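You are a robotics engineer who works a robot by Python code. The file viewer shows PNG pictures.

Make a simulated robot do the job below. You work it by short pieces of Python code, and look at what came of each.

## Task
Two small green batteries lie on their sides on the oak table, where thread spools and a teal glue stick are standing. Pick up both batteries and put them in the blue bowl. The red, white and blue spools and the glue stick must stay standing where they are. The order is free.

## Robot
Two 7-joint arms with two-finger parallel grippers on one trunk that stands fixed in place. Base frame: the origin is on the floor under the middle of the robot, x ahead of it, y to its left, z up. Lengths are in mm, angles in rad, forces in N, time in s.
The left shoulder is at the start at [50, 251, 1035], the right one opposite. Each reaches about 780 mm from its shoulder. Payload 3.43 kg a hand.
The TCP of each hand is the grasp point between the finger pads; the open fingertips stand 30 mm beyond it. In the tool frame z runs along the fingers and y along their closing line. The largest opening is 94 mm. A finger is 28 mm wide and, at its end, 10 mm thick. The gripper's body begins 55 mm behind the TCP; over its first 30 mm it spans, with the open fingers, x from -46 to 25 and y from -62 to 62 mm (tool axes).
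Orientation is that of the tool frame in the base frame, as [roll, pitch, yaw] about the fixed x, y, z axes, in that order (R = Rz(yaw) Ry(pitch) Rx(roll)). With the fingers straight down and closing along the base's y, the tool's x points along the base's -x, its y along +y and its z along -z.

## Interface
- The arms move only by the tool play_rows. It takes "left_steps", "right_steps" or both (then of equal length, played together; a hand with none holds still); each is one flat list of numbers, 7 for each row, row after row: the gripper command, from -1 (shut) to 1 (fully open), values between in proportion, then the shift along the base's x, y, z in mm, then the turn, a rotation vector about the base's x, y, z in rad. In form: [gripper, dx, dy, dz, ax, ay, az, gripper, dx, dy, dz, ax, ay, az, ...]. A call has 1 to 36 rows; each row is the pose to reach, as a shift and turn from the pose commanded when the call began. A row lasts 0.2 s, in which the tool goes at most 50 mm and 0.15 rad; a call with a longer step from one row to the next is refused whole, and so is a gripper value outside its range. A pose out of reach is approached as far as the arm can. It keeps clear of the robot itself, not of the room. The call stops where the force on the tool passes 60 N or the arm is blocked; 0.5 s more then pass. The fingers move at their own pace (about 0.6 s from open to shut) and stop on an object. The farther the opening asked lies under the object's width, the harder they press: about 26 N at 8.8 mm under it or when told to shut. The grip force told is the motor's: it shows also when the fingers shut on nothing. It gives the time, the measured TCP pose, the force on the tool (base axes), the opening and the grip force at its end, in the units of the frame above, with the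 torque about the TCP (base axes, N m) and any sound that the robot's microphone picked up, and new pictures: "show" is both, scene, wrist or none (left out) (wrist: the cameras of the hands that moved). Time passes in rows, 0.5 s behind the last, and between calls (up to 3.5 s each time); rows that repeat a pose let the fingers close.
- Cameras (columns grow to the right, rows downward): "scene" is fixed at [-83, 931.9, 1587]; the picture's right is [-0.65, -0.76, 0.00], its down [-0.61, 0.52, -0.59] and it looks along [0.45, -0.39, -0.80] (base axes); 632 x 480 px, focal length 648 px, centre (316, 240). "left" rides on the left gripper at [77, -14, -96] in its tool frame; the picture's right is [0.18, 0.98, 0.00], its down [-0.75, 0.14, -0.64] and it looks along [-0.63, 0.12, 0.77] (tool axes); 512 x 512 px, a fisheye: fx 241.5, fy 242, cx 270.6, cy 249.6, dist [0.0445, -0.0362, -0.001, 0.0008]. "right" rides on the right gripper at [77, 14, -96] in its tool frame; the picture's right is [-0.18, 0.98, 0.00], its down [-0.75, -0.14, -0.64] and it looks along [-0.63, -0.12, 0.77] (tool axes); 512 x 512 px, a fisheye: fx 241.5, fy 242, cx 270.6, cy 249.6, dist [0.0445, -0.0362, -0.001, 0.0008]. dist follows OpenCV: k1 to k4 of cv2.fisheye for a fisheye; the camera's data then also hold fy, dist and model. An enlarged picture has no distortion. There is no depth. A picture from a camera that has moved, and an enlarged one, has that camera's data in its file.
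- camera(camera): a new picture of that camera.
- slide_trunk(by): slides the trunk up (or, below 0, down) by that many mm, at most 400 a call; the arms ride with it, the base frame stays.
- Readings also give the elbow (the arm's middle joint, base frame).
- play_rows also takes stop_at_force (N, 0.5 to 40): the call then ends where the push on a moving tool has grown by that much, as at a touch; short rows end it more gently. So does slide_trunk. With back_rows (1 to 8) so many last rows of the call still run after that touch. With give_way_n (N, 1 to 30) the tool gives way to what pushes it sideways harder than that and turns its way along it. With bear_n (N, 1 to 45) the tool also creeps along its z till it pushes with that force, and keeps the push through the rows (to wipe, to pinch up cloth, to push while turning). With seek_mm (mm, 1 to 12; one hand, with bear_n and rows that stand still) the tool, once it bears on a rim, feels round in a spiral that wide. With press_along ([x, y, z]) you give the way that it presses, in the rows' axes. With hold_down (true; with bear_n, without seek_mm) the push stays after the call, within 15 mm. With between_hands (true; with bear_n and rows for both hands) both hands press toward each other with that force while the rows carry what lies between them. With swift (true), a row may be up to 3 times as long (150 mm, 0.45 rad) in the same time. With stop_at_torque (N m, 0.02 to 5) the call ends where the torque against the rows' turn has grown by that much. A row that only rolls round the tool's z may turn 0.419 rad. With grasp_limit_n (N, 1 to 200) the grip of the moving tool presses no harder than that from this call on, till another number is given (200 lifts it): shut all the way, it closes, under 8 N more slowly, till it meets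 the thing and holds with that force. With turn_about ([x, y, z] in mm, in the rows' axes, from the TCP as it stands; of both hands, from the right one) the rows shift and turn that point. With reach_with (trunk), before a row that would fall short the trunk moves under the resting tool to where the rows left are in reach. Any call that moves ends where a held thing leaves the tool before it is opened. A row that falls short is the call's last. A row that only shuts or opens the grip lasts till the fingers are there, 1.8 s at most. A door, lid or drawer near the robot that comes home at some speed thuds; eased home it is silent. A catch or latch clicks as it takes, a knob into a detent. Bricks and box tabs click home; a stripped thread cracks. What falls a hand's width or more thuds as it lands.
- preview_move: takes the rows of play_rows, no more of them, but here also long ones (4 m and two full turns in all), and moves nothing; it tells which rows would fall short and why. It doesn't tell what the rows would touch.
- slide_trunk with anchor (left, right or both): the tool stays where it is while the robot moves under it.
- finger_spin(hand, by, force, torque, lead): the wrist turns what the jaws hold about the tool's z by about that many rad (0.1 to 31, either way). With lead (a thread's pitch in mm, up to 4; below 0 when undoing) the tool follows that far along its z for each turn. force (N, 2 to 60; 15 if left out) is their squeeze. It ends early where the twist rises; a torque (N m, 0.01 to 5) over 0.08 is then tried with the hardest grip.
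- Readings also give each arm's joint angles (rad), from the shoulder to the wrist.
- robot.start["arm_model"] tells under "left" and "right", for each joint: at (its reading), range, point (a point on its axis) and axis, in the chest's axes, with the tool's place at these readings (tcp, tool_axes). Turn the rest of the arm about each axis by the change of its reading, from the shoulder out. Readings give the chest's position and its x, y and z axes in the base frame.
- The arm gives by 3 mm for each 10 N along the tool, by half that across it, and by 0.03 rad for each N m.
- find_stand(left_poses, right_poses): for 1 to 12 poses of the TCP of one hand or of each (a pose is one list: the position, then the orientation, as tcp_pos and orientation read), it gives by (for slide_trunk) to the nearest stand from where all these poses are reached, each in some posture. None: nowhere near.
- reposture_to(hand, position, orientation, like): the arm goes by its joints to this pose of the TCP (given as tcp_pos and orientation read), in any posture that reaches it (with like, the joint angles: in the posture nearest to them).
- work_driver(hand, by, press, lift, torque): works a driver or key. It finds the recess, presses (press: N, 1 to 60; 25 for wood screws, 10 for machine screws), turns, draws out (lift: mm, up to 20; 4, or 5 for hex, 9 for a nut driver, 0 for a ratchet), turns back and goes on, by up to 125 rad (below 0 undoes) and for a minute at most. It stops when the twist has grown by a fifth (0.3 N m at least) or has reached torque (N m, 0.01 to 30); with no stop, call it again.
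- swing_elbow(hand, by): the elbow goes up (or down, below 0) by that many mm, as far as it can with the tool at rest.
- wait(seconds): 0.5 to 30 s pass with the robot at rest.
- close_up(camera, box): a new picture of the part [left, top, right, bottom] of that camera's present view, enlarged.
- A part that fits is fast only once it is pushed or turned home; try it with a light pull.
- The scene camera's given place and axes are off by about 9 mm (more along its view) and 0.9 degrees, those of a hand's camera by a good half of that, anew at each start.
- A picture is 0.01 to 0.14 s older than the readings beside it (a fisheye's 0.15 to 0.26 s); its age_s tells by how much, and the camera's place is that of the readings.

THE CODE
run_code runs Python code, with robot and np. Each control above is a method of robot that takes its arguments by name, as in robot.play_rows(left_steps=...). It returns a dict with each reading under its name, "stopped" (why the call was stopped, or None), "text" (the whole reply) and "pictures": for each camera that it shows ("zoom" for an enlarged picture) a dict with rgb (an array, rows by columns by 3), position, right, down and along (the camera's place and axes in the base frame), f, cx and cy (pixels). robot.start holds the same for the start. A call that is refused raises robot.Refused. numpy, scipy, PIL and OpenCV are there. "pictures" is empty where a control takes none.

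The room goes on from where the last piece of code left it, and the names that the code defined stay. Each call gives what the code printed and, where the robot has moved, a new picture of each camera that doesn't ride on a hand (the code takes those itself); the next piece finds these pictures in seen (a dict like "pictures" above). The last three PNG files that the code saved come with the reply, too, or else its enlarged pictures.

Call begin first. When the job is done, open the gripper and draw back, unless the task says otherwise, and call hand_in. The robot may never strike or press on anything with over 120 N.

Request:
begin()

```text
The code runs in /workdir/runs/start0.
time: 0.0
left_tcp_pos: [324.1, 369.2, 1079.1]
left_orientation: [3.14, 0.001, -3.14]
left_wrist_force: [0.3, 0.9, 0.4]
left_ft_torque: [0.03, 0.01, -0.01]
left_finger_gap: 93.9
left_gripper_force: 0.0
left_joint angles: [-0.014, 2.173, 0.445, 1.868, 2.279, -1.733, 0.503]
left_elbow: [69.6, 492.4, 1210.7]
right_tcp_pos: [401.3, 42.5, 1036.8]
right_orientation: [3.14, 0.0, -3.141]
right_wrist_force: [-0.6, -1.0, 0.6]
right_ft_torque: [-0.01, -0.01, 0.01]
right_finger_gap: 94.2
right_gripper_force: 0.0
right_joint angles: [1.866, -0.045, -1.285, 1.26, -1.36, 1.911, -1.758]
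right_elbow: [331.7, -217.9, 1125.5]
trunk travel left (down, up): [-250.0, 182.0]
chest position: [0.3, -0.6, 1034.8]
chest axes: [[1.0, 0.0, 0.0], [0.0, 1.0, 0.0], [0.0, 0.0, 1.0]]
at 0 s; pictures: scene
```

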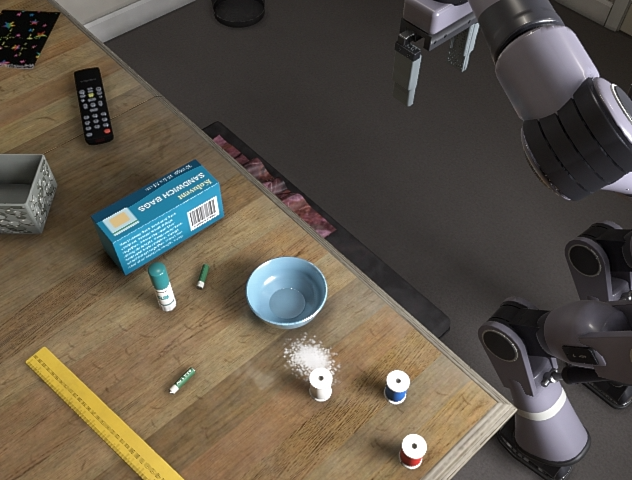

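```python
from PIL import Image
import json
print(robot.start.keys())
for k,v in robot.start.items():
    if k not in('pictures','text'): print(k,v)
p=robot.start['pictures']['scene']
print({k:v for k,v in p.items() if k!='rgb'})
for c in ['left','right']:
    r=robot.camera(camera=c)
    print(r['text'])
    q=r['pictures'][c]
    print({k:v for k,v in q.items() if k!='rgb'})
    Image.fromarray(q['rgb']).save(f'{c}.png')
r=robot.close_up(camera='scene',box=[120,220,360,420])
Image.fromarray(r['pictures']['zoom']['rgb']).save('z.png')
```

```text
dict_keys(['stopped', 'text', 'time', 'left_tcp_pos', 'left_orientation', 'left_wrist_force', 'left_ft_torque', 'left_finger_gap', 'left_gripper_force', 'left_joint angles', 'left_elbow', 'right_tcp_pos', 'right_orientation', 'right_wrist_force', 'right_ft_torque', 'right_finger_gap', 'right_gripper_force', 'right_joint angles', 'right_elbow', 'trunk travel left (down, up)', 'chest position', 'chest axes', 'pictures', 'arm_model'])
stopped None
time 0.0
left_tcp_pos [324.1, 369.2, 1079.1]
left_orientation [3.14, 0.001, -3.14]
left_wrist_force [0.3, 0.9, 0.4]
left_ft_torque [0.03, 0.01, -0.01]
left_finger_gap 93.9
left_gripper_force 0.0
left_joint angles [-0.014, 2.173, 0.445, 1.868, 2.279, -1.733, 0.503]
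left_elbow [69.6, 492.4, 1210.7]
right_tcp_pos [401.3, 42.5, 1036.8]
right_orientation [3.14, 0.0, -3.141]
right_wrist_force [-0.6, -1.0, 0.6]
right_ft_torque [-0.01, -0.01, 0.01]
right_finger_gap 94.2
right_gripper_force 0.0
right_joint angles [1.866, -0.045, -1.285, 1.26, -1.36, 1.911, -1.758]
right_elbow [331.7, -217.9, 1125.5]
trunk travel left (down, up) [-250.0, 182.0]
chest position [0.3, -0.6, 1034.8]
chest axes [[1.0, 0.0, 0.0], [0.0, 1.0, 0.0], [0.0, 0.0, 1.0]]
arm_model {'left': {'at': [-0.01326, 2.17346, 0.44488, 1.86715, 2.27905, -1.73329, 0.50213], 'range': [[-1.15192, 2.96706], [-0.40143, 2.56563], [-2.56563, 2.56563], [0.03491, 2.51327], [-2.86234, 2.86234], [-2.00713, 2.00713], [-3.00197, 3.00197]], 'point': [[50.0, 186.7, 0.0], [50.0, 251.1, 0.0], [50.7, 324.7, 50.6], [70.4, 491.4, 175.5], [155.6, 462.1, 203.3], [325.1, 369.3, 235.0], [325.1, 369.3, 180.0]], 'axis': [[0.0, -1.0, 0.0], [0.9999, 0.0, -0.0132], [-0.0075, -0.8239, -0.5667], [0.4204, 0.5116, -0.7493], [-0.8656, 0.4738, -0.1621], [-0.4802, -0.8772, -0.0001], [-0.0005, 0.0001, 1.0]], 'slides': [False, False, False, False, False, False, False], 'tcp': [325.2, 369.3, 45.0], 'tool_axes': [[-1.0, -0.0013, -0.0005], [-0.0013, 1.0, -0.0001], [0.0005, -0.0001, -1.0]]}, 'right': {'at': [1.86593, -0.04538, -1.28439, 1.25995, -1.35926, 1.91148, -1.75685], 'range': [[-1.15192, 2.96706], [-0.40143, 2.56563], [-2.56563, 2.56563], [0.03491, 2.51327], [-2.86234, 2.86234], [-2.00713, 2.00713], [-3.00197, 3.00197]], 'point': [[50.0, -186.7, 0.0], [50.0, -251.1, 0.0], [135.3, -247.1, 25.9], [332.0, -218.5, 91.6], [367.0, -138.1, 126.4], [401.2, 43.3, 191.8], [401.2, 43.3, 136.8]], 'axis': [[0.0, -1.0, 0.0], [0.2908, 0.0, -0.9568], [0.9558, 0.0454, 0.2905], [-0.2667, -0.2822, 0.9215], [0.1745, 0.9262, 0.3341], [-0.9827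, 0.1851, 0.0001], [-0.0001, 0.0001, -1.0]], 'slides': [False, False, False, False, False, False, False], 'tcp': [401.2, 43.3, 1.8], 'tool_axes': [[-1.0, 0.0002, 0.0001], [0.0002, 1.0, 0.0001], [-0.0001, 0.0001, -1.0]]}}
{'position': array([ -83. ,  931.9, 1587. ]), 'right': array([-0.6527, -0.7576,  0.    ]), 'down': array([-0.6091,  0.5247, -0.5947]), 'along': array([ 0.4506, -0.3882, -0.8039]), 'f': 648.0, 'cx': 316.0, 'cy': 240.0, 'age_s': 0.064}
taken
{'position': array([ 247.7,  355.9, 1176.5]), 'right': array([-1.835e-01,  9.831e-01,  2.000e-04]), 'down': array([0.7524, 0.1403, 0.6435]), 'along': array([ 0.6326,  0.1183, -0.7654]), 'f': 241.5, 'cx': 270.6, 'cy': 249.6, 'fy': 242.0, 'dist': array([ 0.0445, -0.0362, -0.001 ,  0.0008]), 'model': 'fisheye', 'age_s': 0.198}
taken
{'position': array([ 324.8,   56.8, 1132.9]), 'right': array([ 1.839e-01,  9.830e-01, -5.000e-04]), 'down': array([ 0.7533, -0.1406,  0.6424]), 'along': array([ 0.6313, -0.1185, -0.7664]), 'f': 241.5, 'cx': 270.6, 'cy': 249.6, 'fy': 242.0, 'dist': array([ 0.0445, -0.0362, -0.001 ,  0.0008]), 'model': 'fisheye', 'age_s': 0.202}
at 0 s; pictures: left.png, right.png, z.png
```

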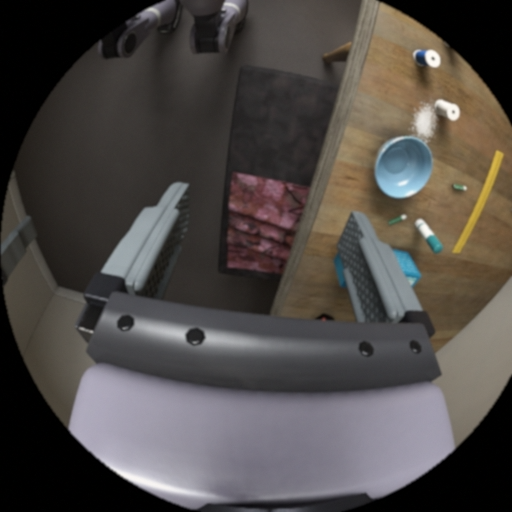

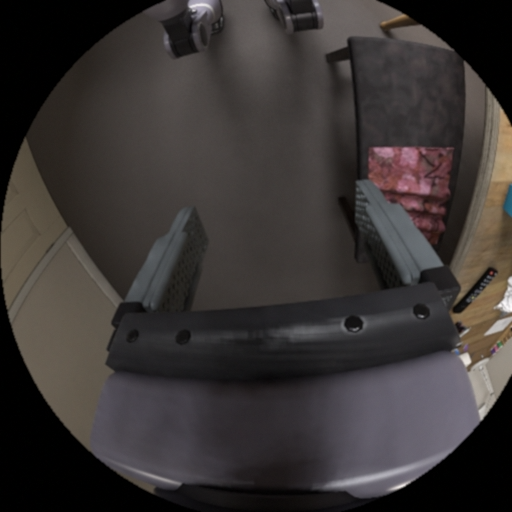

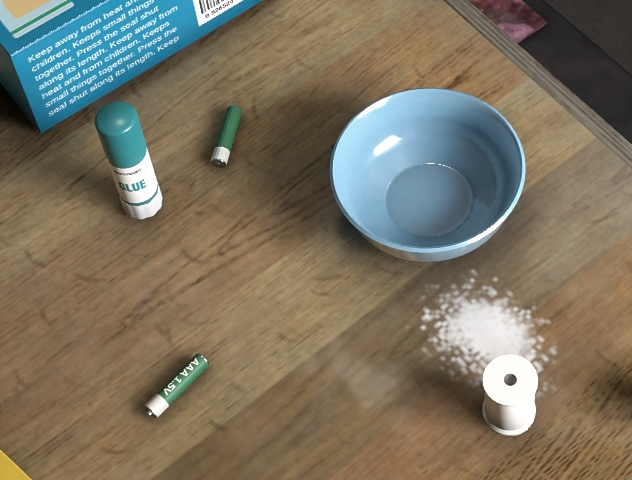

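```python
import cv2
from scipy.spatial.transform import Rotation as Rot
np.set_printoptions(precision=3,suppress=True)
def ray(p,u,v):
    if p.get('model')=='fisheye':
        K=np.array([[p['f'],0,p['cx']],[0,p['fy'],p['cy']],[0,0,1.]])
        x,y=cv2.fisheye.undistortPoints(np.array([[[u,v]]],float),K,np.array(p['dist'],float))[0,0]
    else:
        x=(u-p['cx'])/p['f'];y=(v-p['cy'])/p.get('fy',p['f'])
    d=x*p['right']+y*p['down']+p['along']
    return np.array(p['position'],float),d/np.linalg.norm(d)
def onz(p,u,v,z):
    o,d=ray(p,u,v);return o+d*(z-o[2])/d[2]
def tri(*rs):
    A=np.zeros((3,3));b=np.zeros(3)
    for o,d in rs:
        M=np.eye(3)-np.outer(d,d);A+=M;b+=M@o
    X=np.linalg.solve(A,b)
    return X,np.array([np.linalg.norm(np.cross(X-o,d)) for o,d in rs])
def proj(p,X):
    D=np.array(X,float)-p['position'];c=np.array([D@p['right'],D@p['down'],D@p['along']])
    if p.get('model')=='fisheye':
        r=np.hypot(c[0],c[1]);th=np.arctan2(r,c[2]);k=p['dist']
        td=th*(1+k[0]*th**2+k[1]*th**4+k[2]*th**6+k[3]*th**8)
        return np.array([p['cx']+p['f']*td*c[0]/r,p['cy']+p['fy']*td*c[1]/r])
    return np.array([p['cx']+p['f']*c[0]/c[2],p['cy']+p['f']*c[1]/c[2]])
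S0=robot.start['pictures']['scene']
SZ0=r['pictures']['zoom']
L0=robot.camera(camera='left')['pictures']['left']
LZ0=robot.close_up(camera='left',box=[360,120,500,260])['pictures']['zoom']
Image.fromarray(LZ0['rgb']).save('lz.png')
print({k:v for k,v in LZ0.items() if k!='rgb'},LZ0['rgb'].shape)
for n,a,b in [('batA',(203,276),(397,219)),('batB',(182,381),(459,187)),('white top',(320,377),(454,112)),('blue top',(397,381),(432,58)),('glue top',(157,268),(437,247))]:
    print(n,*tri(ray(S0,*a),ray(L0,*b)))
```

```text
{'position': array([ 247.7,  355.9, 1176.5]), 'right': array([-0.183,  0.983,  0.   ]), 'down': array([0.752, 0.14 , 0.643]), 'along': array([ 0.633,  0.118, -0.765]), 'f': 400.8, 'cx': -154.9, 'cy': 431.2, 'age_s': 0.198} (512, 512, 3)
batA [464.117 699.683 730.941] [3.754 3.754]
batB [333.484 825.756 737.946] [3.996 3.996]
white top [192.094 686.962 780.183] [0.74 0.74]
blue top [119.182 609.597 775.883] [3.811 3.811]
glue top [458.284 766.764 825.659] [4.04 4.04]
at 0 s; pictures: lz.png
```

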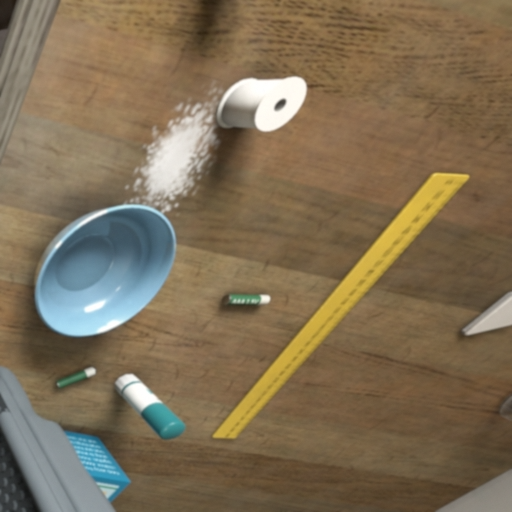

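```python
T=730
for n,a,b in [('A white',(219,163),(93,372)),('A green',(235,108),(57,385)),('B white',(152,412),(270,299)),('B green',(204,358),(228,299)),('glue base',(145,208),(124,382)),('bowl bottom',(429,199),(85,262)),('wh top',(510,379),(280,104))]:
    print(n,*tri(ray(SZ0,*a),ray(LZ0,*b)),onz(SZ0,*a,T+5),onz(LZ0,*b,T+5))
for n,a in [('box corner bot',(125,274)),('box bot r',(224,219)),('box bot l',(102,244))]:
    print(n,onz(S0,*a,T))
for z in (780,790,800):
  for n,a in [('box top a',(115,249)),('box top b',(219,183)),('box top c',(197,160)),('box top d',(92,216))]:
    print(z,n,onz(S0,*a,z))
for a in [(516,409),(430,478),(200,130),(70,0)]: print('table',onz(S0,*a,T))
r=robot.close_up(camera='scene',box=[380,0,500,120]);Image.fromarray(r['pictures']['zoom']['rgb']).save('z1.png')
r=robot.close_up(camera='scene',box=[70,140,250,330]);Image.fromarray(r['pictures']['zoom']['rgb']).save('z2.png')
```

```text
A white [451.362 716.837 732.39 ] [6.332 6.332] [442.364 717.568 735.   ] [457.061 718.018 735.   ]
A green [479.994 683.466 730.867] [5.309 5.309] [471.004 684.965 735.   ] [483.766 682.966 735.   ]
B white [327.375 846.224 743.705] [4.547 4.547] [326.623 844.588 735.   ] [333.473 859.19  735.   ]
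B green [336.815 803.917 740.909] [4.173 4.173] [335.17  802.409 735.   ] [342.157 812.647 735.   ]
glue base [459.576 770.622 725.922] [7.523 7.523] [445.143 772.288 735.   ] [463.442 766.506 735.   ]
bowl bottom [334.305 631.68  734.134] [0.938 0.938] [332.88  631.848 735.   ] [335.041 631.592 735.   ]
wh top [191.867 686.536 777.907] [0.008 0.008] [206.436 673.521 735.   ] [185.864 722.132 735.   ]
box corner bot [544.048 790.934 730.   ]
box bot r [531.937 606.802 730.   ]
box bot l [619.935 788.885 730.   ]
780 box top a [557.503 786.911 780.   ]
780 box top b [563.256 587.29  780.   ]
780 box top c [630.295 585.173 780.   ]
780 box top d [638.24  781.469 780.   ]
790 box top a [549.566 788.707 790.   ]
790 box top b [555.248 591.56  790.   ]
790 box top c [621.456 589.469 790.   ]
790 box top d [629.302 783.334 790.   ]
800 box top a [541.629 790.504 800.   ]
800 box top b [547.24 595.83 800.  ]
800 box top c [612.618 593.766 800.   ]
800 box top d [620.365 785.198 800.   ]
table [ -2.309 498.32  730.   ]
table [ 10.939 656.299 730.   ]
table [734.853 515.377 730.   ]
table [1273.739  498.84   730.   ]
at 0 s; pictures: z1.png, z2.png
```

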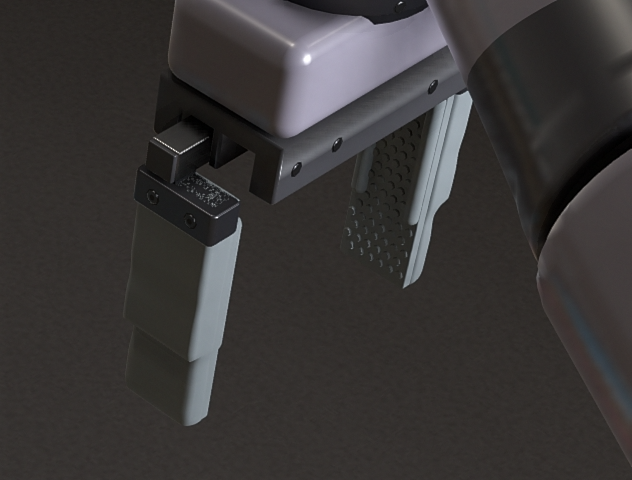

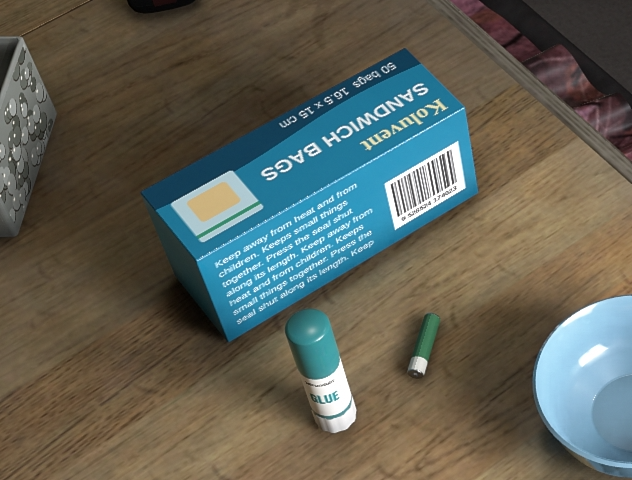

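```python
def Rh(phi,t,roll=0):
    phi=np.radians(phi);t=np.radians(t)
    z=np.array([np.sin(t)*np.cos(phi),np.sin(t)*np.sin(phi),-np.cos(t)]);y=np.array([-np.sin(phi),np.cos(phi),0]);x=np.cross(y,z)
    return Rot.from_matrix(np.c_[x,y,z])*Rot.from_euler('z',np.radians(roll))
def pose(p,R): return [float(v) for v in list(p)+list(R.as_euler('xyz'))]
st=robot.start
def cur(): return np.array(st['left_tcp_pos']),Rot.from_euler('xyz',st['left_orientation'])
def rows(p,R,g,step=35,astep=0.11,hold=1):
    p0,R0=cur();d=np.array(p,float)-p0;w=(R*R0.inv()).as_rotvec()
    n=int(max(1,np.ceil(np.linalg.norm(d)/step),np.ceil(np.linalg.norm(w)/astep)))
    out=[]
    for i in list(range(1,n+1))+[n]*hold: out+=[g]+list(d*i/n)+list(w*i/n)
    return [float(v) for v in out]
def go(p,R,g,step=35,astep=0.11,hold=1,**k):
    global st
    r=robot.play_rows(left_steps=rows(p,R,g,step,astep,hold),**k);st=r
    print('stopped',r['stopped'],'pos',r['left_tcp_pos'],'err',cur()[0]-np.array(p),'aerr',np.degrees((cur()[1]*R.inv()).as_rotvec()),'F',r['left_wrist_force'],'gap',r['left_finger_gap'],'gf',r['left_gripper_force'],'elbow',r['left_elbow'],'chest',r['chest position'],'q',r['left_joint angles'])
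    return r
for name,p,R in [('A0',[464,700,762],Rh(40,0)),('A10',[459,696,762],Rh(40,10)),('A15',[459,696,762],Rh(40,15)),('A20',[456,693,762],Rh(40,20)),('A20f',[456,693,762],Rh(40,20,180)),('B20',[333,818,763],Rh(101,20)),('B25',[333,818,763],Rh(101,25)),('B30',[333,818,763],Rh(101,30)),('bowl',[334,632,790],Rh(60,0)),('look',[380,660,920],Rh(50,20))]:
    print(name,robot.find_stand(left_poses=[pose(p,R)])['text'])
print(robot.preview_move(left_steps=rows([380,660,950],Rh(50,20),1))['text'])
```

```text
A0 by: None
A10 by: None
A15 by: -100.0
A20 by: -100.0
A20f by: -100.0
B20 by: None
B25 by: None
B30 by: None
bowl by: 0.0
look by: 0.0
every row is in reach
at 0 s; pictures: scene
```

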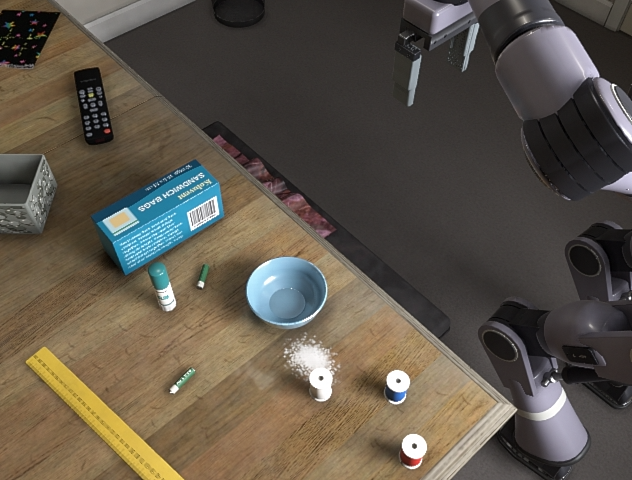

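```python
def wrist(p,R): return np.array(p)-190*R.as_matrix()[:,2]
for phi,t in [(101,33),(101,36),(101,40),(90,28),(90,32),(80,25),(80,28),(64,22),(64,25),(11,35),(11,45)]:
    R=Rh(phi,t);p=np.array([333,826,735])-22*R.as_matrix()[:,2]+[0,0,7]
    w=wrist(p,R)
    print(phi,t,np.hypot(w[0]-50,w[1]-251).round(1),w[2].round(),robot.find_stand(left_poses=[pose(p,R)])['text'])
r=go([370,640,960],Rh(55,20),1,show='both')
L1=r['pictures']['left'];Image.fromarray(L1['rgb']).save('l1.png')
```

```text
101 33 553.3 920.0 by: -100.0
101 36 546.8 914.0 by: -100.0
101 40 538.7 904.0 by: -100.0
90 28 553.3 929.0 by: -100.0
90 32 542.3 922.0 by: -100.0
80 25 555.4 934.0 by: -100.0
80 28 546.0 929.0 by: -100.0
64 22 561.5 939.0 by: None
64 25 551.3 934.0 by: -100.0
11 35 575.5 916.0 by: None
11 45 563.0 892.0 by: None
stopped None pos [371.2, 641.0, 959.8] err [ 1.2  1.  -0.2] aerr [-0.177 -0.047  0.102] F [-0.1, -0.3, 0.2] gap 93.9 gf 0.1 elbow [50.4, 545.6, 1091.4] chest [0.3, -0.7, 1034.8] q [0.316, 1.763, -0.178, 1.517, 1.484, -1.492, 0.864]
at 3 s; pictures: scene, l1.png
```

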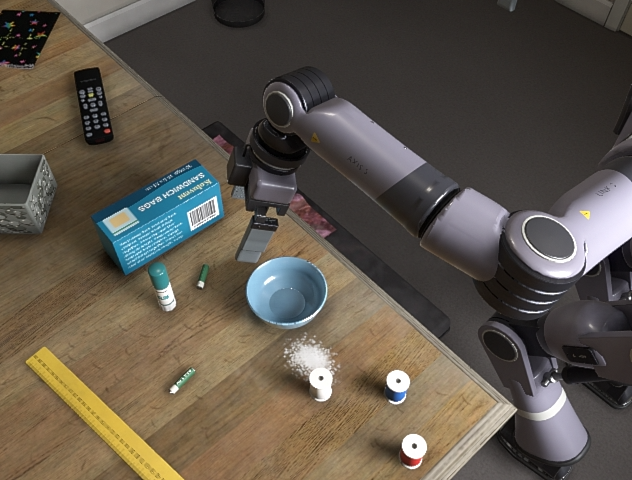

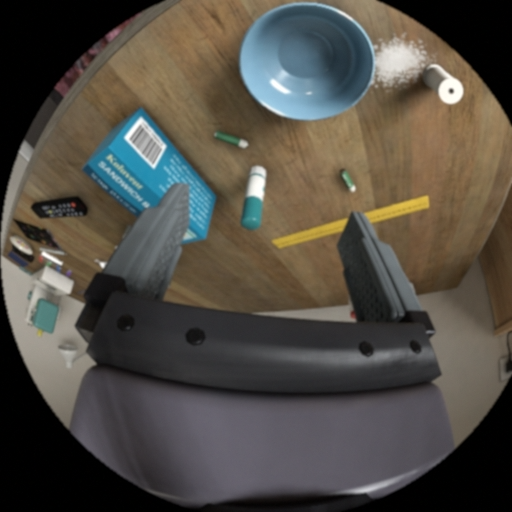

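```python
def zoom(cam,box,name):
    z=robot.close_up(camera=cam,box=[int(round(b)) for b in box])['pictures']['zoom'];Image.fromarray(z['rgb']).save(name);return z
Z1a=zoom('left',[180,120,300,240],'a.png')
Z1b=zoom('left',[305,135,395,225],'b.png')
Z1s=zoom('scene',[200,60,380,280],'s.png')
```

```text
at 3 s; pictures: a.png, b.png, s.png
```

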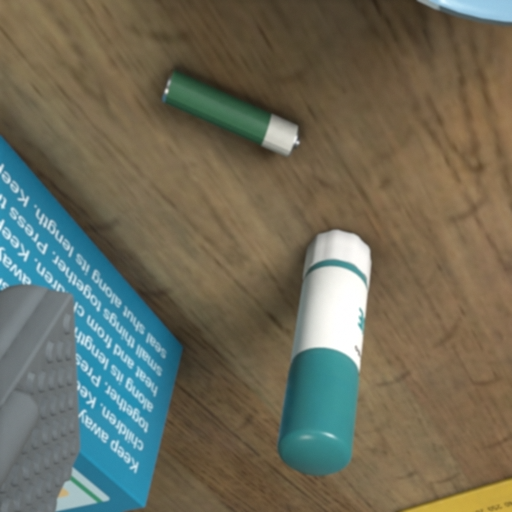

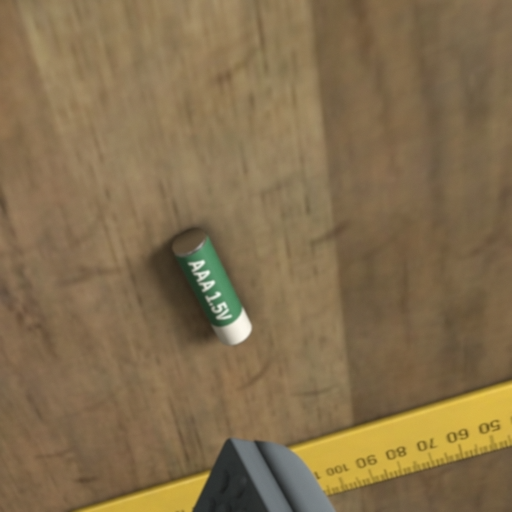

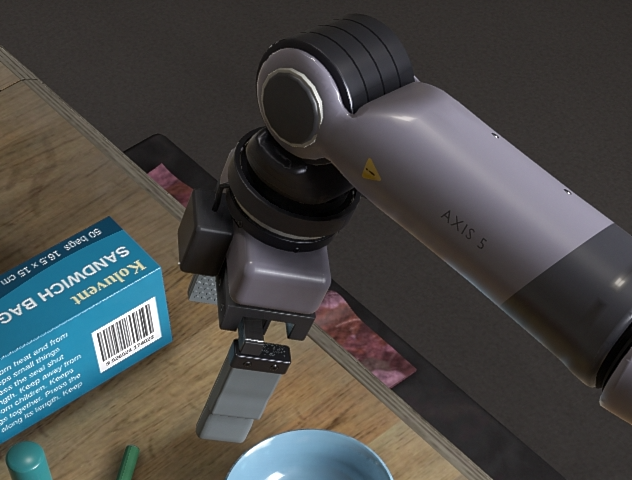

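```python
views=[]
def keep(z): z['tcp'],z['R']=cur(); return z
for z in (L1,Z1a,Z1b): keep(z)
for z in (L0,LZ0): z['tcp']=np.array(robot.start['left_tcp_pos']);z['R']=Rot.from_euler('xyz',robot.start['left_orientation'])
st=robot.slide_trunk(by=-100,anchor='left');print(st['text'])
r=go([420,660,900],Rh(40,22),1,show='wrist',hold=2)
L2=keep(r['pictures']['left']);Image.fromarray(L2['rgb']).save('l2.png')
def zat(L,X,h,name):
    u,v=proj(L,X);u=np.clip(u,h,511-h);v=np.clip(v,h,511-h);return keep(zoom('left',[u-h,v-h,u+h,v+h],name))
Z2a=zat(L2,[464,720,740],70,'a.png')
Z2b=zat(L2,[333,826,735],43,'b.png')
```

```text
time: 4.8
left_tcp_pos: [371.6, 639.8, 959.0]
left_orientation: [-3.138, 0.347, -2.182]
left_wrist_force: [0.3, -0.1, -0.6]
left_ft_torque: [-0.03, 0.01, -0.04]
left_finger_gap: 93.9
left_gripper_force: 0.1
left_joint angles: [0.044, 1.974, 0.147, 1.335, 1.688, -1.588, 0.759]
left_elbow: [66.7, 522.6, 1054.4]
right_tcp_pos: [400.9, 43.8, 935.7]
right_orientation: [3.14, 0.0, -3.141]
right_wrist_force: [0.2, -0.9, -0.2]
right_ft_torque: [-0.02, 0.0, 0.03]
right_finger_gap: 94.2
right_gripper_force: 0.0
right_joint angles: [1.866, -0.045, -1.285, 1.26, -1.36, 1.911, -1.756]
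right_elbow: [332.0, -218.9, 1027.3]
trunk travel left (down, up): [-150.0, 282.0]
chest position: [0.4, 0.6, 935.0]
chest axes: [[1.0, 0.0, -0.0001], [0.0, 1.0, 0.0], [0.0001, 0.0, 1.0]]
stopped None pos [419.9, 661.8, 900.8] err [-0.1  1.8  0.8] aerr [ 0.339  0.057 -0.082] F [0.5, -0.6, 0.7] gap 93.9 gf 0.1 elbow [92.6, 526.8, 1036.3] chest [0.4, 0.6, 935.0] q [-0.227, 1.93, 0.243, 1.227, 1.726, -1.344, 0.464]
at 6 s; pictures: scene, l2.png, a.png, b.png
```

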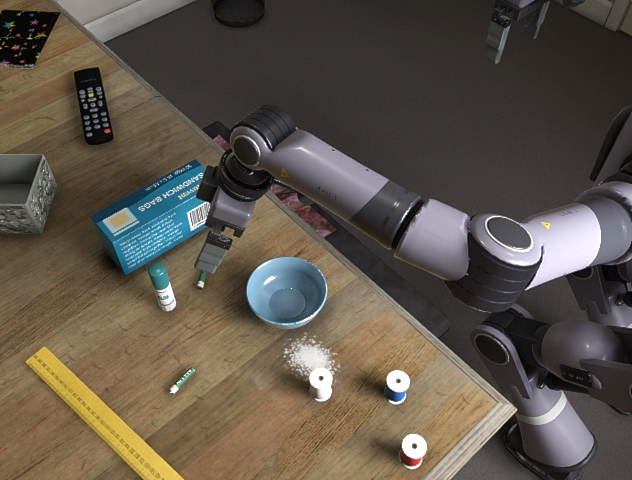

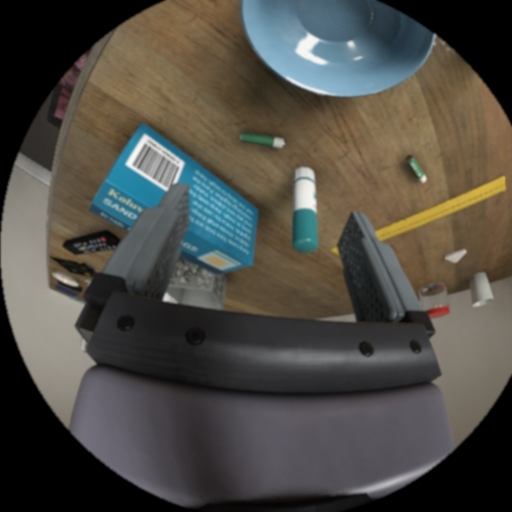

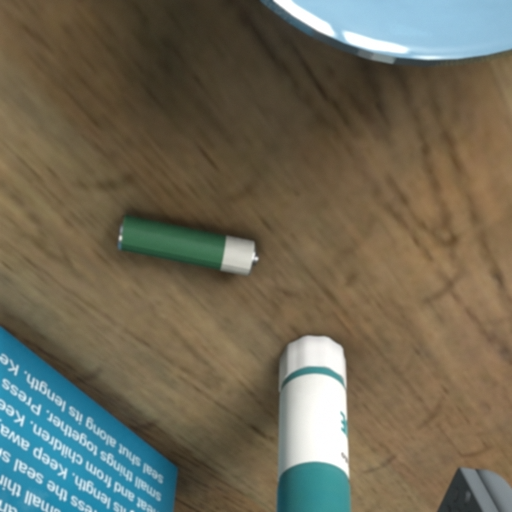

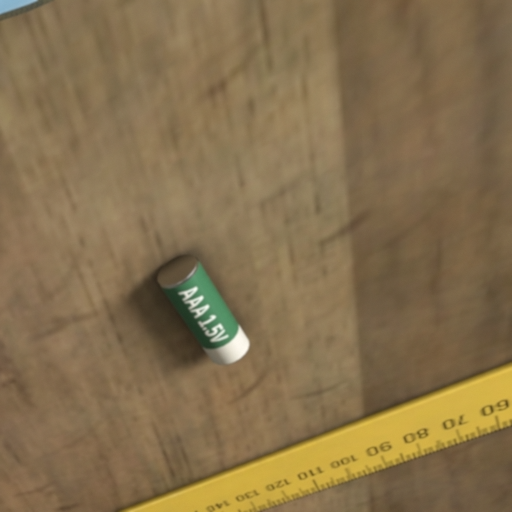

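```python
print(robot.preview_move(left_steps=rows([345,755,900],Rh(100,34),1))['text'])
r=go([345,755,900],Rh(100,34),1,show='wrist',hold=2)
L3=keep(r['pictures']['left']);Image.fromarray(L3['rgb']).save('l3.png')
Z3a=zat(L3,[464,720,740],70,'a.png')
Z3b=zat(L3,[333,826,735],43,'b.png')
```

```text
every row is in reach
stopped None pos [345.1, 753.4, 899.9] err [ 0.1 -1.6 -0.1] aerr [ 0.088 -0.302  0.148] F [0.2, 1.1, 0.1] gap 93.9 gf 0.1 elbow [102.6, 521.1, 1051.7] chest [0.3, 0.6, 935.0] q [-0.278, 1.998, 0.075, 1.098, 1.456, -1.442, 1.393]
at 8 s; pictures: scene, l3.png, a.png, b.png
```

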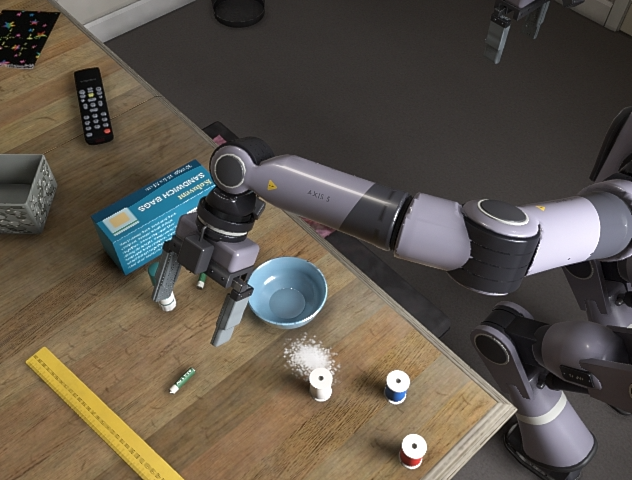

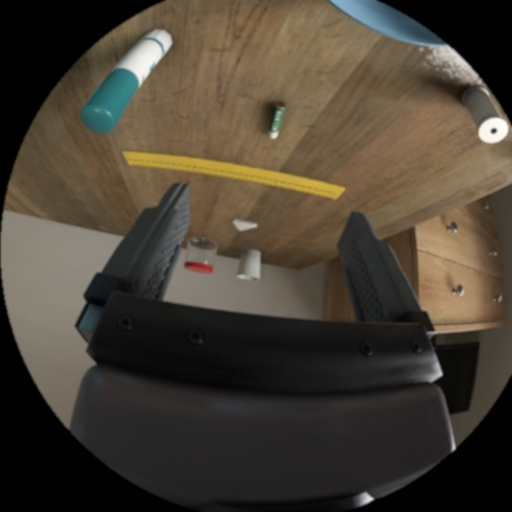

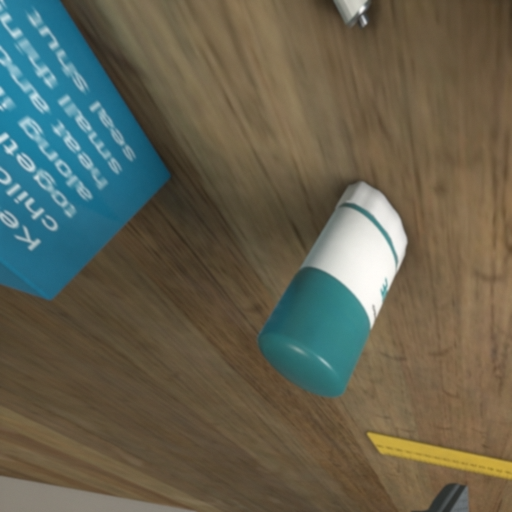

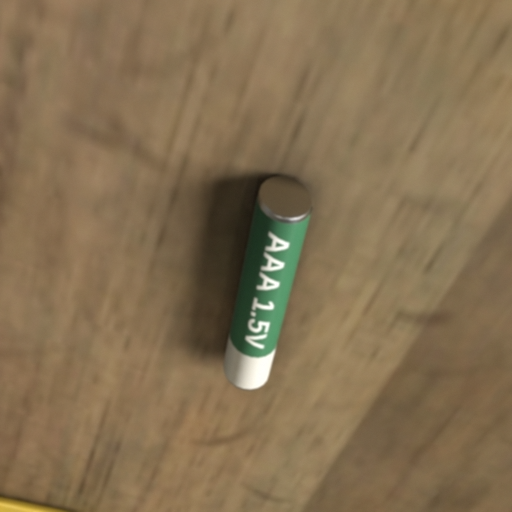

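```python
from scipy.optimize import least_squares
obs={
'Anub':[(Z1a,298,142),(Z2a,257,258),(Z3a,363,21),(LZ0,95,371)],
'Aneg':[(Z1a,168,89),(Z2a,121,235),(LZ0,57,385)],
'Bneg':[(Z1b,190,242),(Z2b,177,272),(Z3b,285,198),(LZ0,228,299)],
'Bpos':[(Z1b,235,330),(Z2b,230,347),(Z3b,247,369),(LZ0,268,299)],
'boxb':[(Z1a,182,347),(Z2a,177,467),(Z3a,171,175)],
'boxt':[(Z1a,145,506),(Z3a,50,298),(LZ0,130,482)],
'hole':[(LZ0,280,104),(L1,451,91),(L3,493.5,131)],
'ruler':[(Z3a,367,432),(L1,272,241),(LZ0,214,437)],
'gluetop':[(Z1a,315,448),(Z3a,300,362),(L2,305,243),(LZ0,174,429)],
}
def corr(p,c):
    q=dict(p);Rt=p['R'].as_matrix();dR=Rt@Rot.from_rotvec(c[3:6]).as_matrix()@Rt.T
    q['position']=p['position']+Rt@c[:3]
    for k in('right','down','along'):q[k]=dR@p[k]
    return q
def fit(obs):
    names=list(obs);X0=[tri(*[ray(*o) for o in obs[n]])[0] for n in names]
    def res(x):
        c=x[:6];out=list(c[:3]/3.)+list(c[3:]/0.006)
        for i,n in enumerate(names):
            X=x[6+3*i:9+3*i]
            for p,u,v in obs[n]:
                o,d=ray(corr(p,c),u,v);D=np.linalg.norm(X-o);out+=list(np.cross(X-o,d)/(0.3+0.002*D))
        return np.array(out)
    s=least_squares(res,np.r_[np.zeros(6),np.concatenate(X0)],x_scale=np.r_[1,1,1,.002,.002,.002,np.ones(3*len(names))])
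    c=s.x[:6];print('cam',c[:3],np.degrees(c[3:]),'cost',s.cost)
    P={}
    for i,n in enumerate(names):
        P[n]=s.x[6+3*i:9+3*i];print(n,P[n],'raw',X0[i],tri(*[ray(corr(p,c),u,v) for p,u,v in obs[n]])[1])
    return c,P
C,P=fit(obs)
print(np.linalg.norm(P['Anub']-P['Aneg']),np.linalg.norm(P['Bneg']-P['Bpos']))
# fingertips in tool frame
for uv in [(175,184),(188,185),(353,213),(364,214)]:
    for lab,LL in (('raw',L3),('cor',corr(L3,C))):
        o,d=ray(LL,*uv);Rt=L3['R'].as_matrix();o=Rt.T@(o-L3['tcp']);d=Rt.T@d
        print(uv,lab,o+d*(30-o[2])/d[2])
```

```text
cam [-3.202  0.491 -0.043] [-0.042  0.152  0.112] cost 6.905377111332859
Anub [444.224 699.361 759.864] raw [441.951 695.705 762.975] [0.175 0.902 0.726 1.458]
Aneg [476.57  668.935 754.439] raw [470.447 663.52  761.644] [0.638 0.161 0.518]
Bneg [339.583 783.721 763.197] raw [338.334 787.956 755.93 ] [0.316 0.518 0.332 0.473]
Bpos [332.375 825.453 761.53 ] raw [330.838 832.628 752.825] [0.816 0.494 0.387 1.403]
boxb [548.713 773.189 750.195] raw [545.165 768.656 753.072] [0.633 0.115 0.732]
boxt [549.335 774.186 835.351] raw [541.817 766.285 839.954] [0.761 0.32  1.06 ]
hole [197.013 672.02  797.175] raw [194.843 670.947 793.974] [0.202 0.537 0.673]
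ruler [521.296 940.824 745.048] raw [517.8   934.505 748.301] [0.332 0.254 0.153]
gluetop [457.18  752.104 845.969] raw [448.18  739.093 854.72 ] [0.529 0.693 1.116 1.018]
44.7377843568117 42.38260368490475
(175, 184) raw [ 11.52 -56.95  30.  ]
(175, 184) cor [  8.816 -56.435  30.   ]
(188, 185) raw [ 11.852 -48.949  30.   ]
(188, 185) cor [  9.129 -48.445  30.   ]
(353, 213) raw [11.478 51.355 30.   ]
(353, 213) cor [ 8.523 51.773 30.   ]
(364, 214) raw [12.421 58.831 30.   ]
(364, 214) cor [ 9.447 59.25  30.   ]
at 8 s; pictures: none, as the robot has not moved
```

```python
def projN(p,X):
    D=X-p['position'];c=np.stack([D@p['right'],D@p['down'],D@p['along']],-1)
    if p.get('model')=='fisheye':
        r=np.hypot(c[...,0],c[...,1])+1e-9;th=np.arctan2(r,c[...,2]);k=p['dist']
        td=th*(1+k[0]*th**2+k[1]*th**4+k[2]*th**6+k[3]*th**8)
        return np.stack([p['cx']+p['f']*td*c[...,0]/r,p['cy']+p['fy']*td*c[...,1]/r],-1)
    return np.stack([p['cx']+p['f']*c[...,0]/c[...,2],p['cy']+p['f']*c[...,1]/c[...,2]],-1)
def rect(p,z,x0=150,x1=650,y0=520,y1=1020,s=1.0):
    xs=np.arange(x0,x1,s);ys=np.arange(y1,y0,-s);X,Y=np.meshgrid(xs,ys);W=np.stack([X,Y,np.full_like(X,z)],-1).astype(float)
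    uv=projN(p,W).astype(np.float32)
    return cv2.remap(p['rgb'],uv[...,0],uv[...,1],cv2.INTER_LINEAR),W
ims=[rect(corr(p,C),752)[0] for p in (LZ0,L1,L2,L3)]
Image.fromarray(np.vstack([np.hstack(ims[:2]),np.hstack(ims[2:])])).save('r.png')
zf1=keep(zoom('left',[140,160,230,250],'f1.png'));zf2=keep(zoom('left',[315,190,405,280],'f2.png'))
```

```text
at 8 s; pictures: r.png, f1.png, f2.png
```

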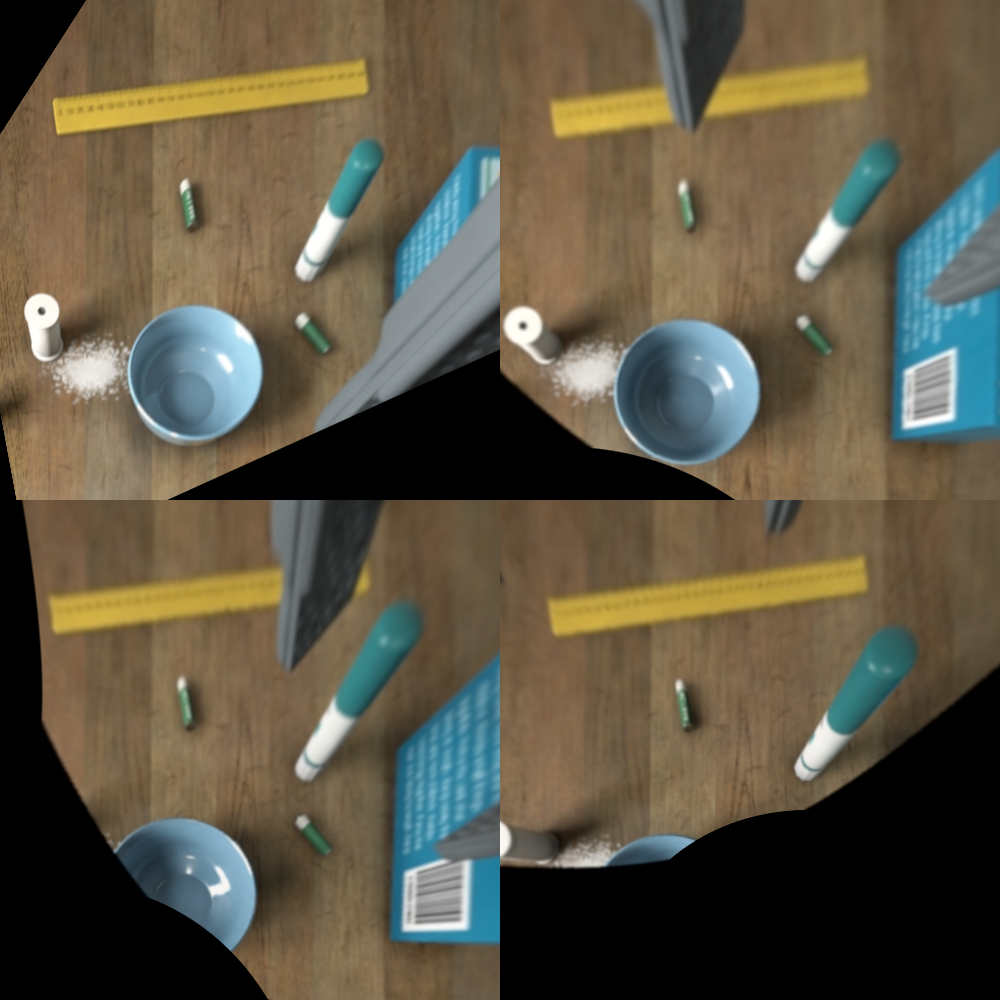

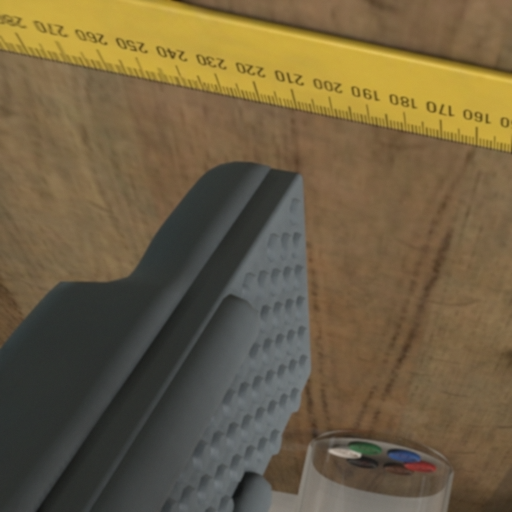

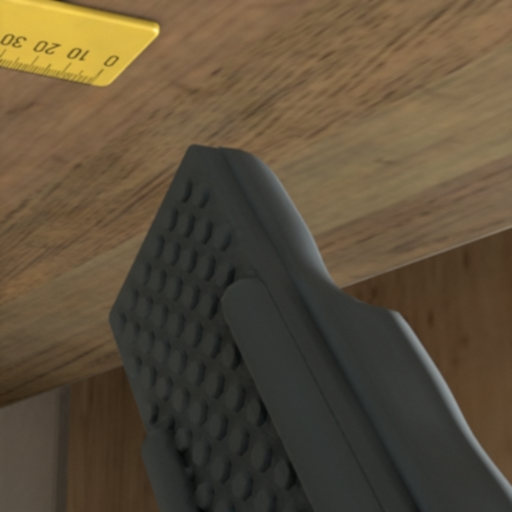

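```python
tips=[(zf1,301,174),(zf1,310,371),(zf2,192,146),(zf2,110,318)]
for p,u,v in tips:
    for lab,LL in (('raw',p),('cor',corr(p,C))):
        o,d=ray(LL,u,v);Rt=p['R'].as_matrix();o=Rt.T@(o-p['tcp']);d=Rt.T@d
        print((u,v),lab,o+d*(30-o[2])/d[2], o+d*(np.sign(d[1])*47-o[1])/d[1])
def fit2(obs,flat,usetips=True):
    names=list(obs);X0=[tri(*[ray(*o) for o in obs[n]])[0] for n in names]
    tc=sorted({tuple(p['tcp']) for n in names for p,_,_ in obs[n]});nv=len(tc)
    def res(x):
        c=x[:6];Tz=x[6];hw=x[7];zt=x[8];hy=x[9];out=list(c[:3]/3.)+list(c[3:]/0.006)+[(hw-13.5)/1,(zt-30)/1.0,(hy-47.3)/.7]
        dv=x[10:10+6*nv].reshape(nv,6);out+=list((dv/np.array([1,1,1,.003,.003,.003])).ravel())
        for i,n in enumerate(names):
            X=x[10+6*nv+3*i:13+6*nv+3*i]
            if n in flat: out.append((X[2]-Tz-flat[n])/0.4)
            for p,u,v in obs[n]:
                o,d=ray(corr(p,c+dv[tc.index(tuple(p['tcp']))]),u,v);D=np.linalg.norm(X-o);out+=list(np.cross(X-o,d)/(0.3+0.002*D))
        if usetips:
            for (p,u,v),(sx,sy) in zip(tips,[(1,-1),(-1,-1),(1,1),(-1,1)]):
                X=p['tcp']+p['R'].apply([sx*hw,sy*hy,zt]);o,d=ray(corr(p,c),u,v);out+=list(np.cross(X-o,d)/0.4)
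        return np.array(out)
    s=least_squares(res,np.r_[np.zeros(6),750,13.5,30,47,np.zeros(6*nv),np.concatenate(X0)],x_scale='jac')
    c=s.x[:6];print('cam',c[:3],np.degrees(c[3:]),'T',s.x[6:10],'cost',s.cost)
    P={n:s.x[10+6*nv+3*i:13+6*nv+3*i] for i,n in enumerate(names)}
    for n in P: print(n,P[n])
    return c,P,s.x[6]
flat={'Anub':5.25,'Aneg':5.25,'Bneg':5.25,'Bpos':5.25,'boxb':0,'ruler':1.5}
C,P,T=fit2(obs,flat)
print(np.linalg.norm(P['Anub']-P['Aneg']),np.linalg.norm(P['Bneg']-P['Bpos']))
# bowl rim
for z in (795,805,815):
    for nm,p,pts in (('L1',L1,[(240,62),(374,62),(308,119),(305,3)]),('LZ0',LZ0,[(36,290),(176,245),(135,205),(78,336)])):
        Q=np.array([onz(corr(p,C),u,v,z)[:2] for u,v in pts]);A=np.c_[2*Q,np.ones(4)];s=np.linalg.lstsq(A,(Q**2).sum(1),rcond=None)[0]
        print(z,nm,s[:2],np.sqrt(s[2]+s[0]**2+s[1]**2))
```

```text
(301, 174) raw [ 12.368 -48.193  30.   ] [ 14.482 -47.     25.818]
(301, 174) cor [  9.642 -47.69   30.   ] [ 10.855 -47.     27.581]
(310, 371) raw [-15.397 -48.101  30.   ] [-12.577 -47.     26.13 ]
(310, 371) cor [-18.036 -47.631  30.   ] [-16.431 -47.     27.783]
(192, 146) raw [12.318 50.383 30.   ] [15.692 47.    23.327]
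(192, 146) cor [ 9.363 50.804 30.   ] [13.147 47.    22.486]
(110, 318) raw [-15.406  50.331  30.   ] [-10.614  47.     23.423]
(110, 318) cor [-18.289  50.661  30.   ] [-13.028  47.     22.752]
cam [-0.626 -0.533  3.235] [ 0.018 -0.041  0.071] T [748.609  13.477  29.543  47.76 ] cost 6.994048956209385
Anub [445.969 700.125 753.855]
Aneg [475.34  666.753 753.846]
Bneg [339.91  788.245 753.885]
Bpos [332.658 829.35  753.86 ]
boxb [547.962 771.599 748.601]
boxt [549.253 773.254 832.227]
hole [195.923 672.556 790.678]
ruler [516.107 928.507 750.107]
gluetop [455.563 748.441 844.916]
44.45568775665957 41.73940595936584
795 L1 [334.652 614.095] 59.227315779863645
795 LZ0 [333.127 615.559] 59.85623927205105
805 L1 [334.163 611.205] 56.60282924417469
805 LZ0 [330.886 608.68 ] 58.27384858713777
815 L1 [333.674 608.316] 53.97834270848629
815 LZ0 [328.644 601.802] 56.69145790223149
at 8 s; pictures: none, as the robot has not moved
```

```python
def gcmd(gap): return 2*gap/94-1
def tcp_for(corner,R): return np.array(corner,float)-R.apply([14,0,30])
def hv(phi): return np.array([np.cos(np.radians(phi)),np.sin(np.radians(phi)),0])
B=np.array([336.2,809.4,T+5.25]);RB=Rh(100,29)
def Bp(h): c=B-3*hv(100);c[2]=T+h;return tcp_for(c,RB)
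for h in (35,0):
    w=wrist(Bp(h),RB);print(Bp(h),w,np.linalg.norm(w-[50,251,935]))
print(robot.preview_move(left_steps=rows(Bp(0),RB,1))['text'])
go(Bp(90),RB,gcmd(38),step=25)
r=go(Bp(35),RB,gcmd(38),step=15,hold=2,show='wrist')
L4=keep(r['pictures']['left']);Image.fromarray(L4['rgb']).save('l.png')
Z4=zat(L4,B,60,'b.png')
Zs=zoom('scene',[120,290,280,420],'s.png')
```

```text
[337.12  804.181 816.635] [353.116 713.466 982.813] 555.0138918898567
[337.12  804.181 781.635] [353.116 713.466 947.813] 553.099020993513
every row is in reach
stopped None pos [338.8, 803.9, 871.9] err [ 1.68  -0.281  0.265] aerr [-0.126  0.008 -0.14 ] F [-0.1, -0.1, -0.3] gap 38.1 gf 0.0 elbow [139.1, 521.8, 1026.7] chest [0.4, 0.5, 935.0] q [-0.618, 1.993, 0.243, 0.714, 1.655, -1.339, 1.121]
stopped None pos [335.5, 804.6, 816.5] err [-1.62   0.419 -0.135] aerr [ 0.034  0.087 -0.113] F [0.4, 0.5, 0.4] gap 38.1 gf 0.0 elbow [133.5, 529.2, 1008.7] chest [0.4, 0.6, 935.0] q [-0.663, 1.925, 0.227, 0.805, 1.62, -1.241, 1.211]
at 11 s; pictures: scene, l.png, b.png, s.png
```

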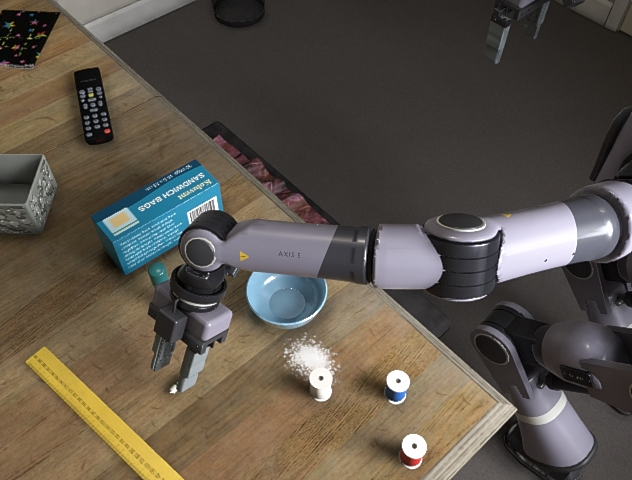

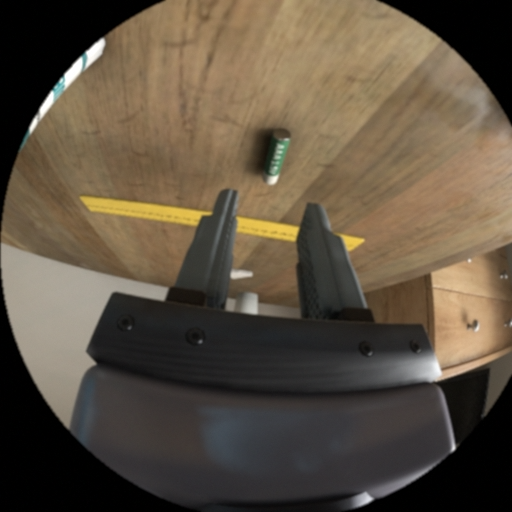

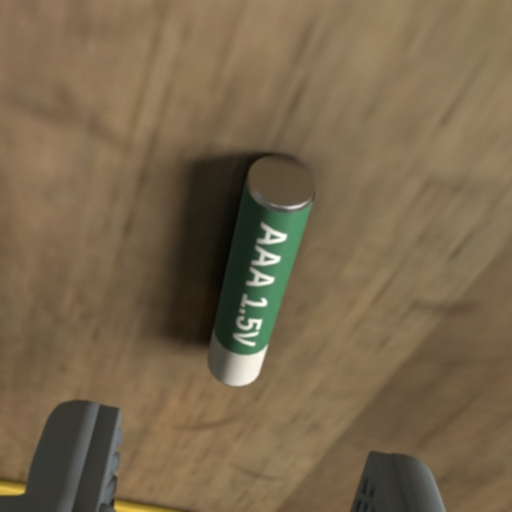

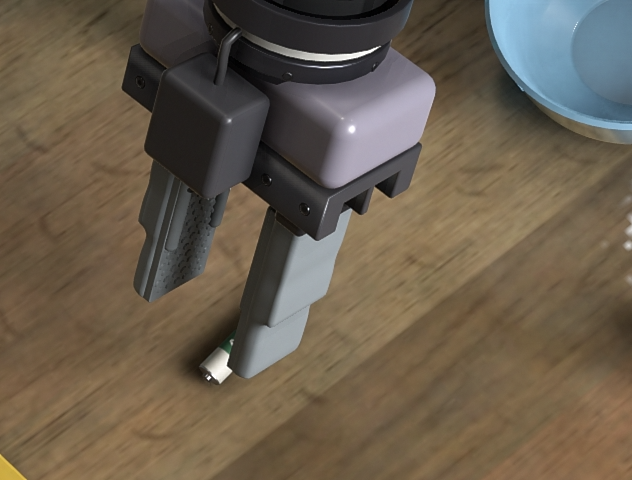

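```python
n_=onz(corr(Z4,C),281,182,T+5.25);p_=onz(corr(Z4,C),235,362,T+5.25);print(n_,p_,np.linalg.norm(n_-p_),np.degrees(np.arctan2(*(p_-n_)[1::-1])))
obs['Bneg'].append((Z4,281,182));obs['Bpos'].append((Z4,235,362))
C,P,T=fit2(obs,flat)
def rel(d,g,w=(0,0,0),n=None,hold=1,**k):
    global st
    d=np.array(d,float);w=np.array(w,float)
    n=n or int(max(1,np.ceil(np.linalg.norm(d)/20),np.ceil(np.linalg.norm(w)/.08)))
    out=[]
    for i in list(range(1,n+1))+[n]*hold: out+=[g]+list(d*i/n)+list(w*i/n)
    r=robot.play_rows(left_steps=[float(v) for v in out],**k);st=r
    p,R=cur()
    print('stopped',r['stopped'],'pos',p,'corner',p+R.apply([14,0,30]),'F',r['left_wrist_force'],'M',r['left_ft_torque'],'gap',r['left_finger_gap'],'gf',r['left_gripper_force'],[l for l in r['text'].split('\n') if 'sound' in l.lower() or 'hear' in l.lower()])
    return r
B=(P['Bneg']+P['Bpos'])/2+0.5*hv(100)
d=Bp(12)-cur()[0];print(d)
r=rel(d,gcmd(38),n=4,hold=2,stop_at_force=4,show='wrist')
L5=keep(r['pictures']['left']);Z5=zat(L5,B,70,'b.png')
```

```text
[340.466 788.052 753.859] [333.273 829.774 753.859] 42.33812970354625 99.78102233494701
cam [-0.676 -0.484  3.34 ] [ 0.025 -0.046  0.084] T [748.542  13.468  29.546  47.723] cost 7.147219937053315
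Anub [446.131 700.19  753.789]
Aneg [475.501 666.81  753.779]
Bneg [340.113 788.243 753.818]
Bpos [332.907 829.594 753.793]
boxb [548.182 771.649 748.534]
boxt [549.436 773.28  832.192]
hole [196.065 672.71  790.582]
ruler [516.381 928.606 750.04 ]
gluetop [455.763 748.554 844.819]
[  1.843  -0.408 -22.932]
stopped None pos [337.6 804.5 792.5] corner [337.155 806.785 759.476] F [0.2, -0.2, -0.5] M [-0.01, 0.0, 0.0] gap 38.1 gf 0.1 []
at 12 s; pictures: scene, b.png
```

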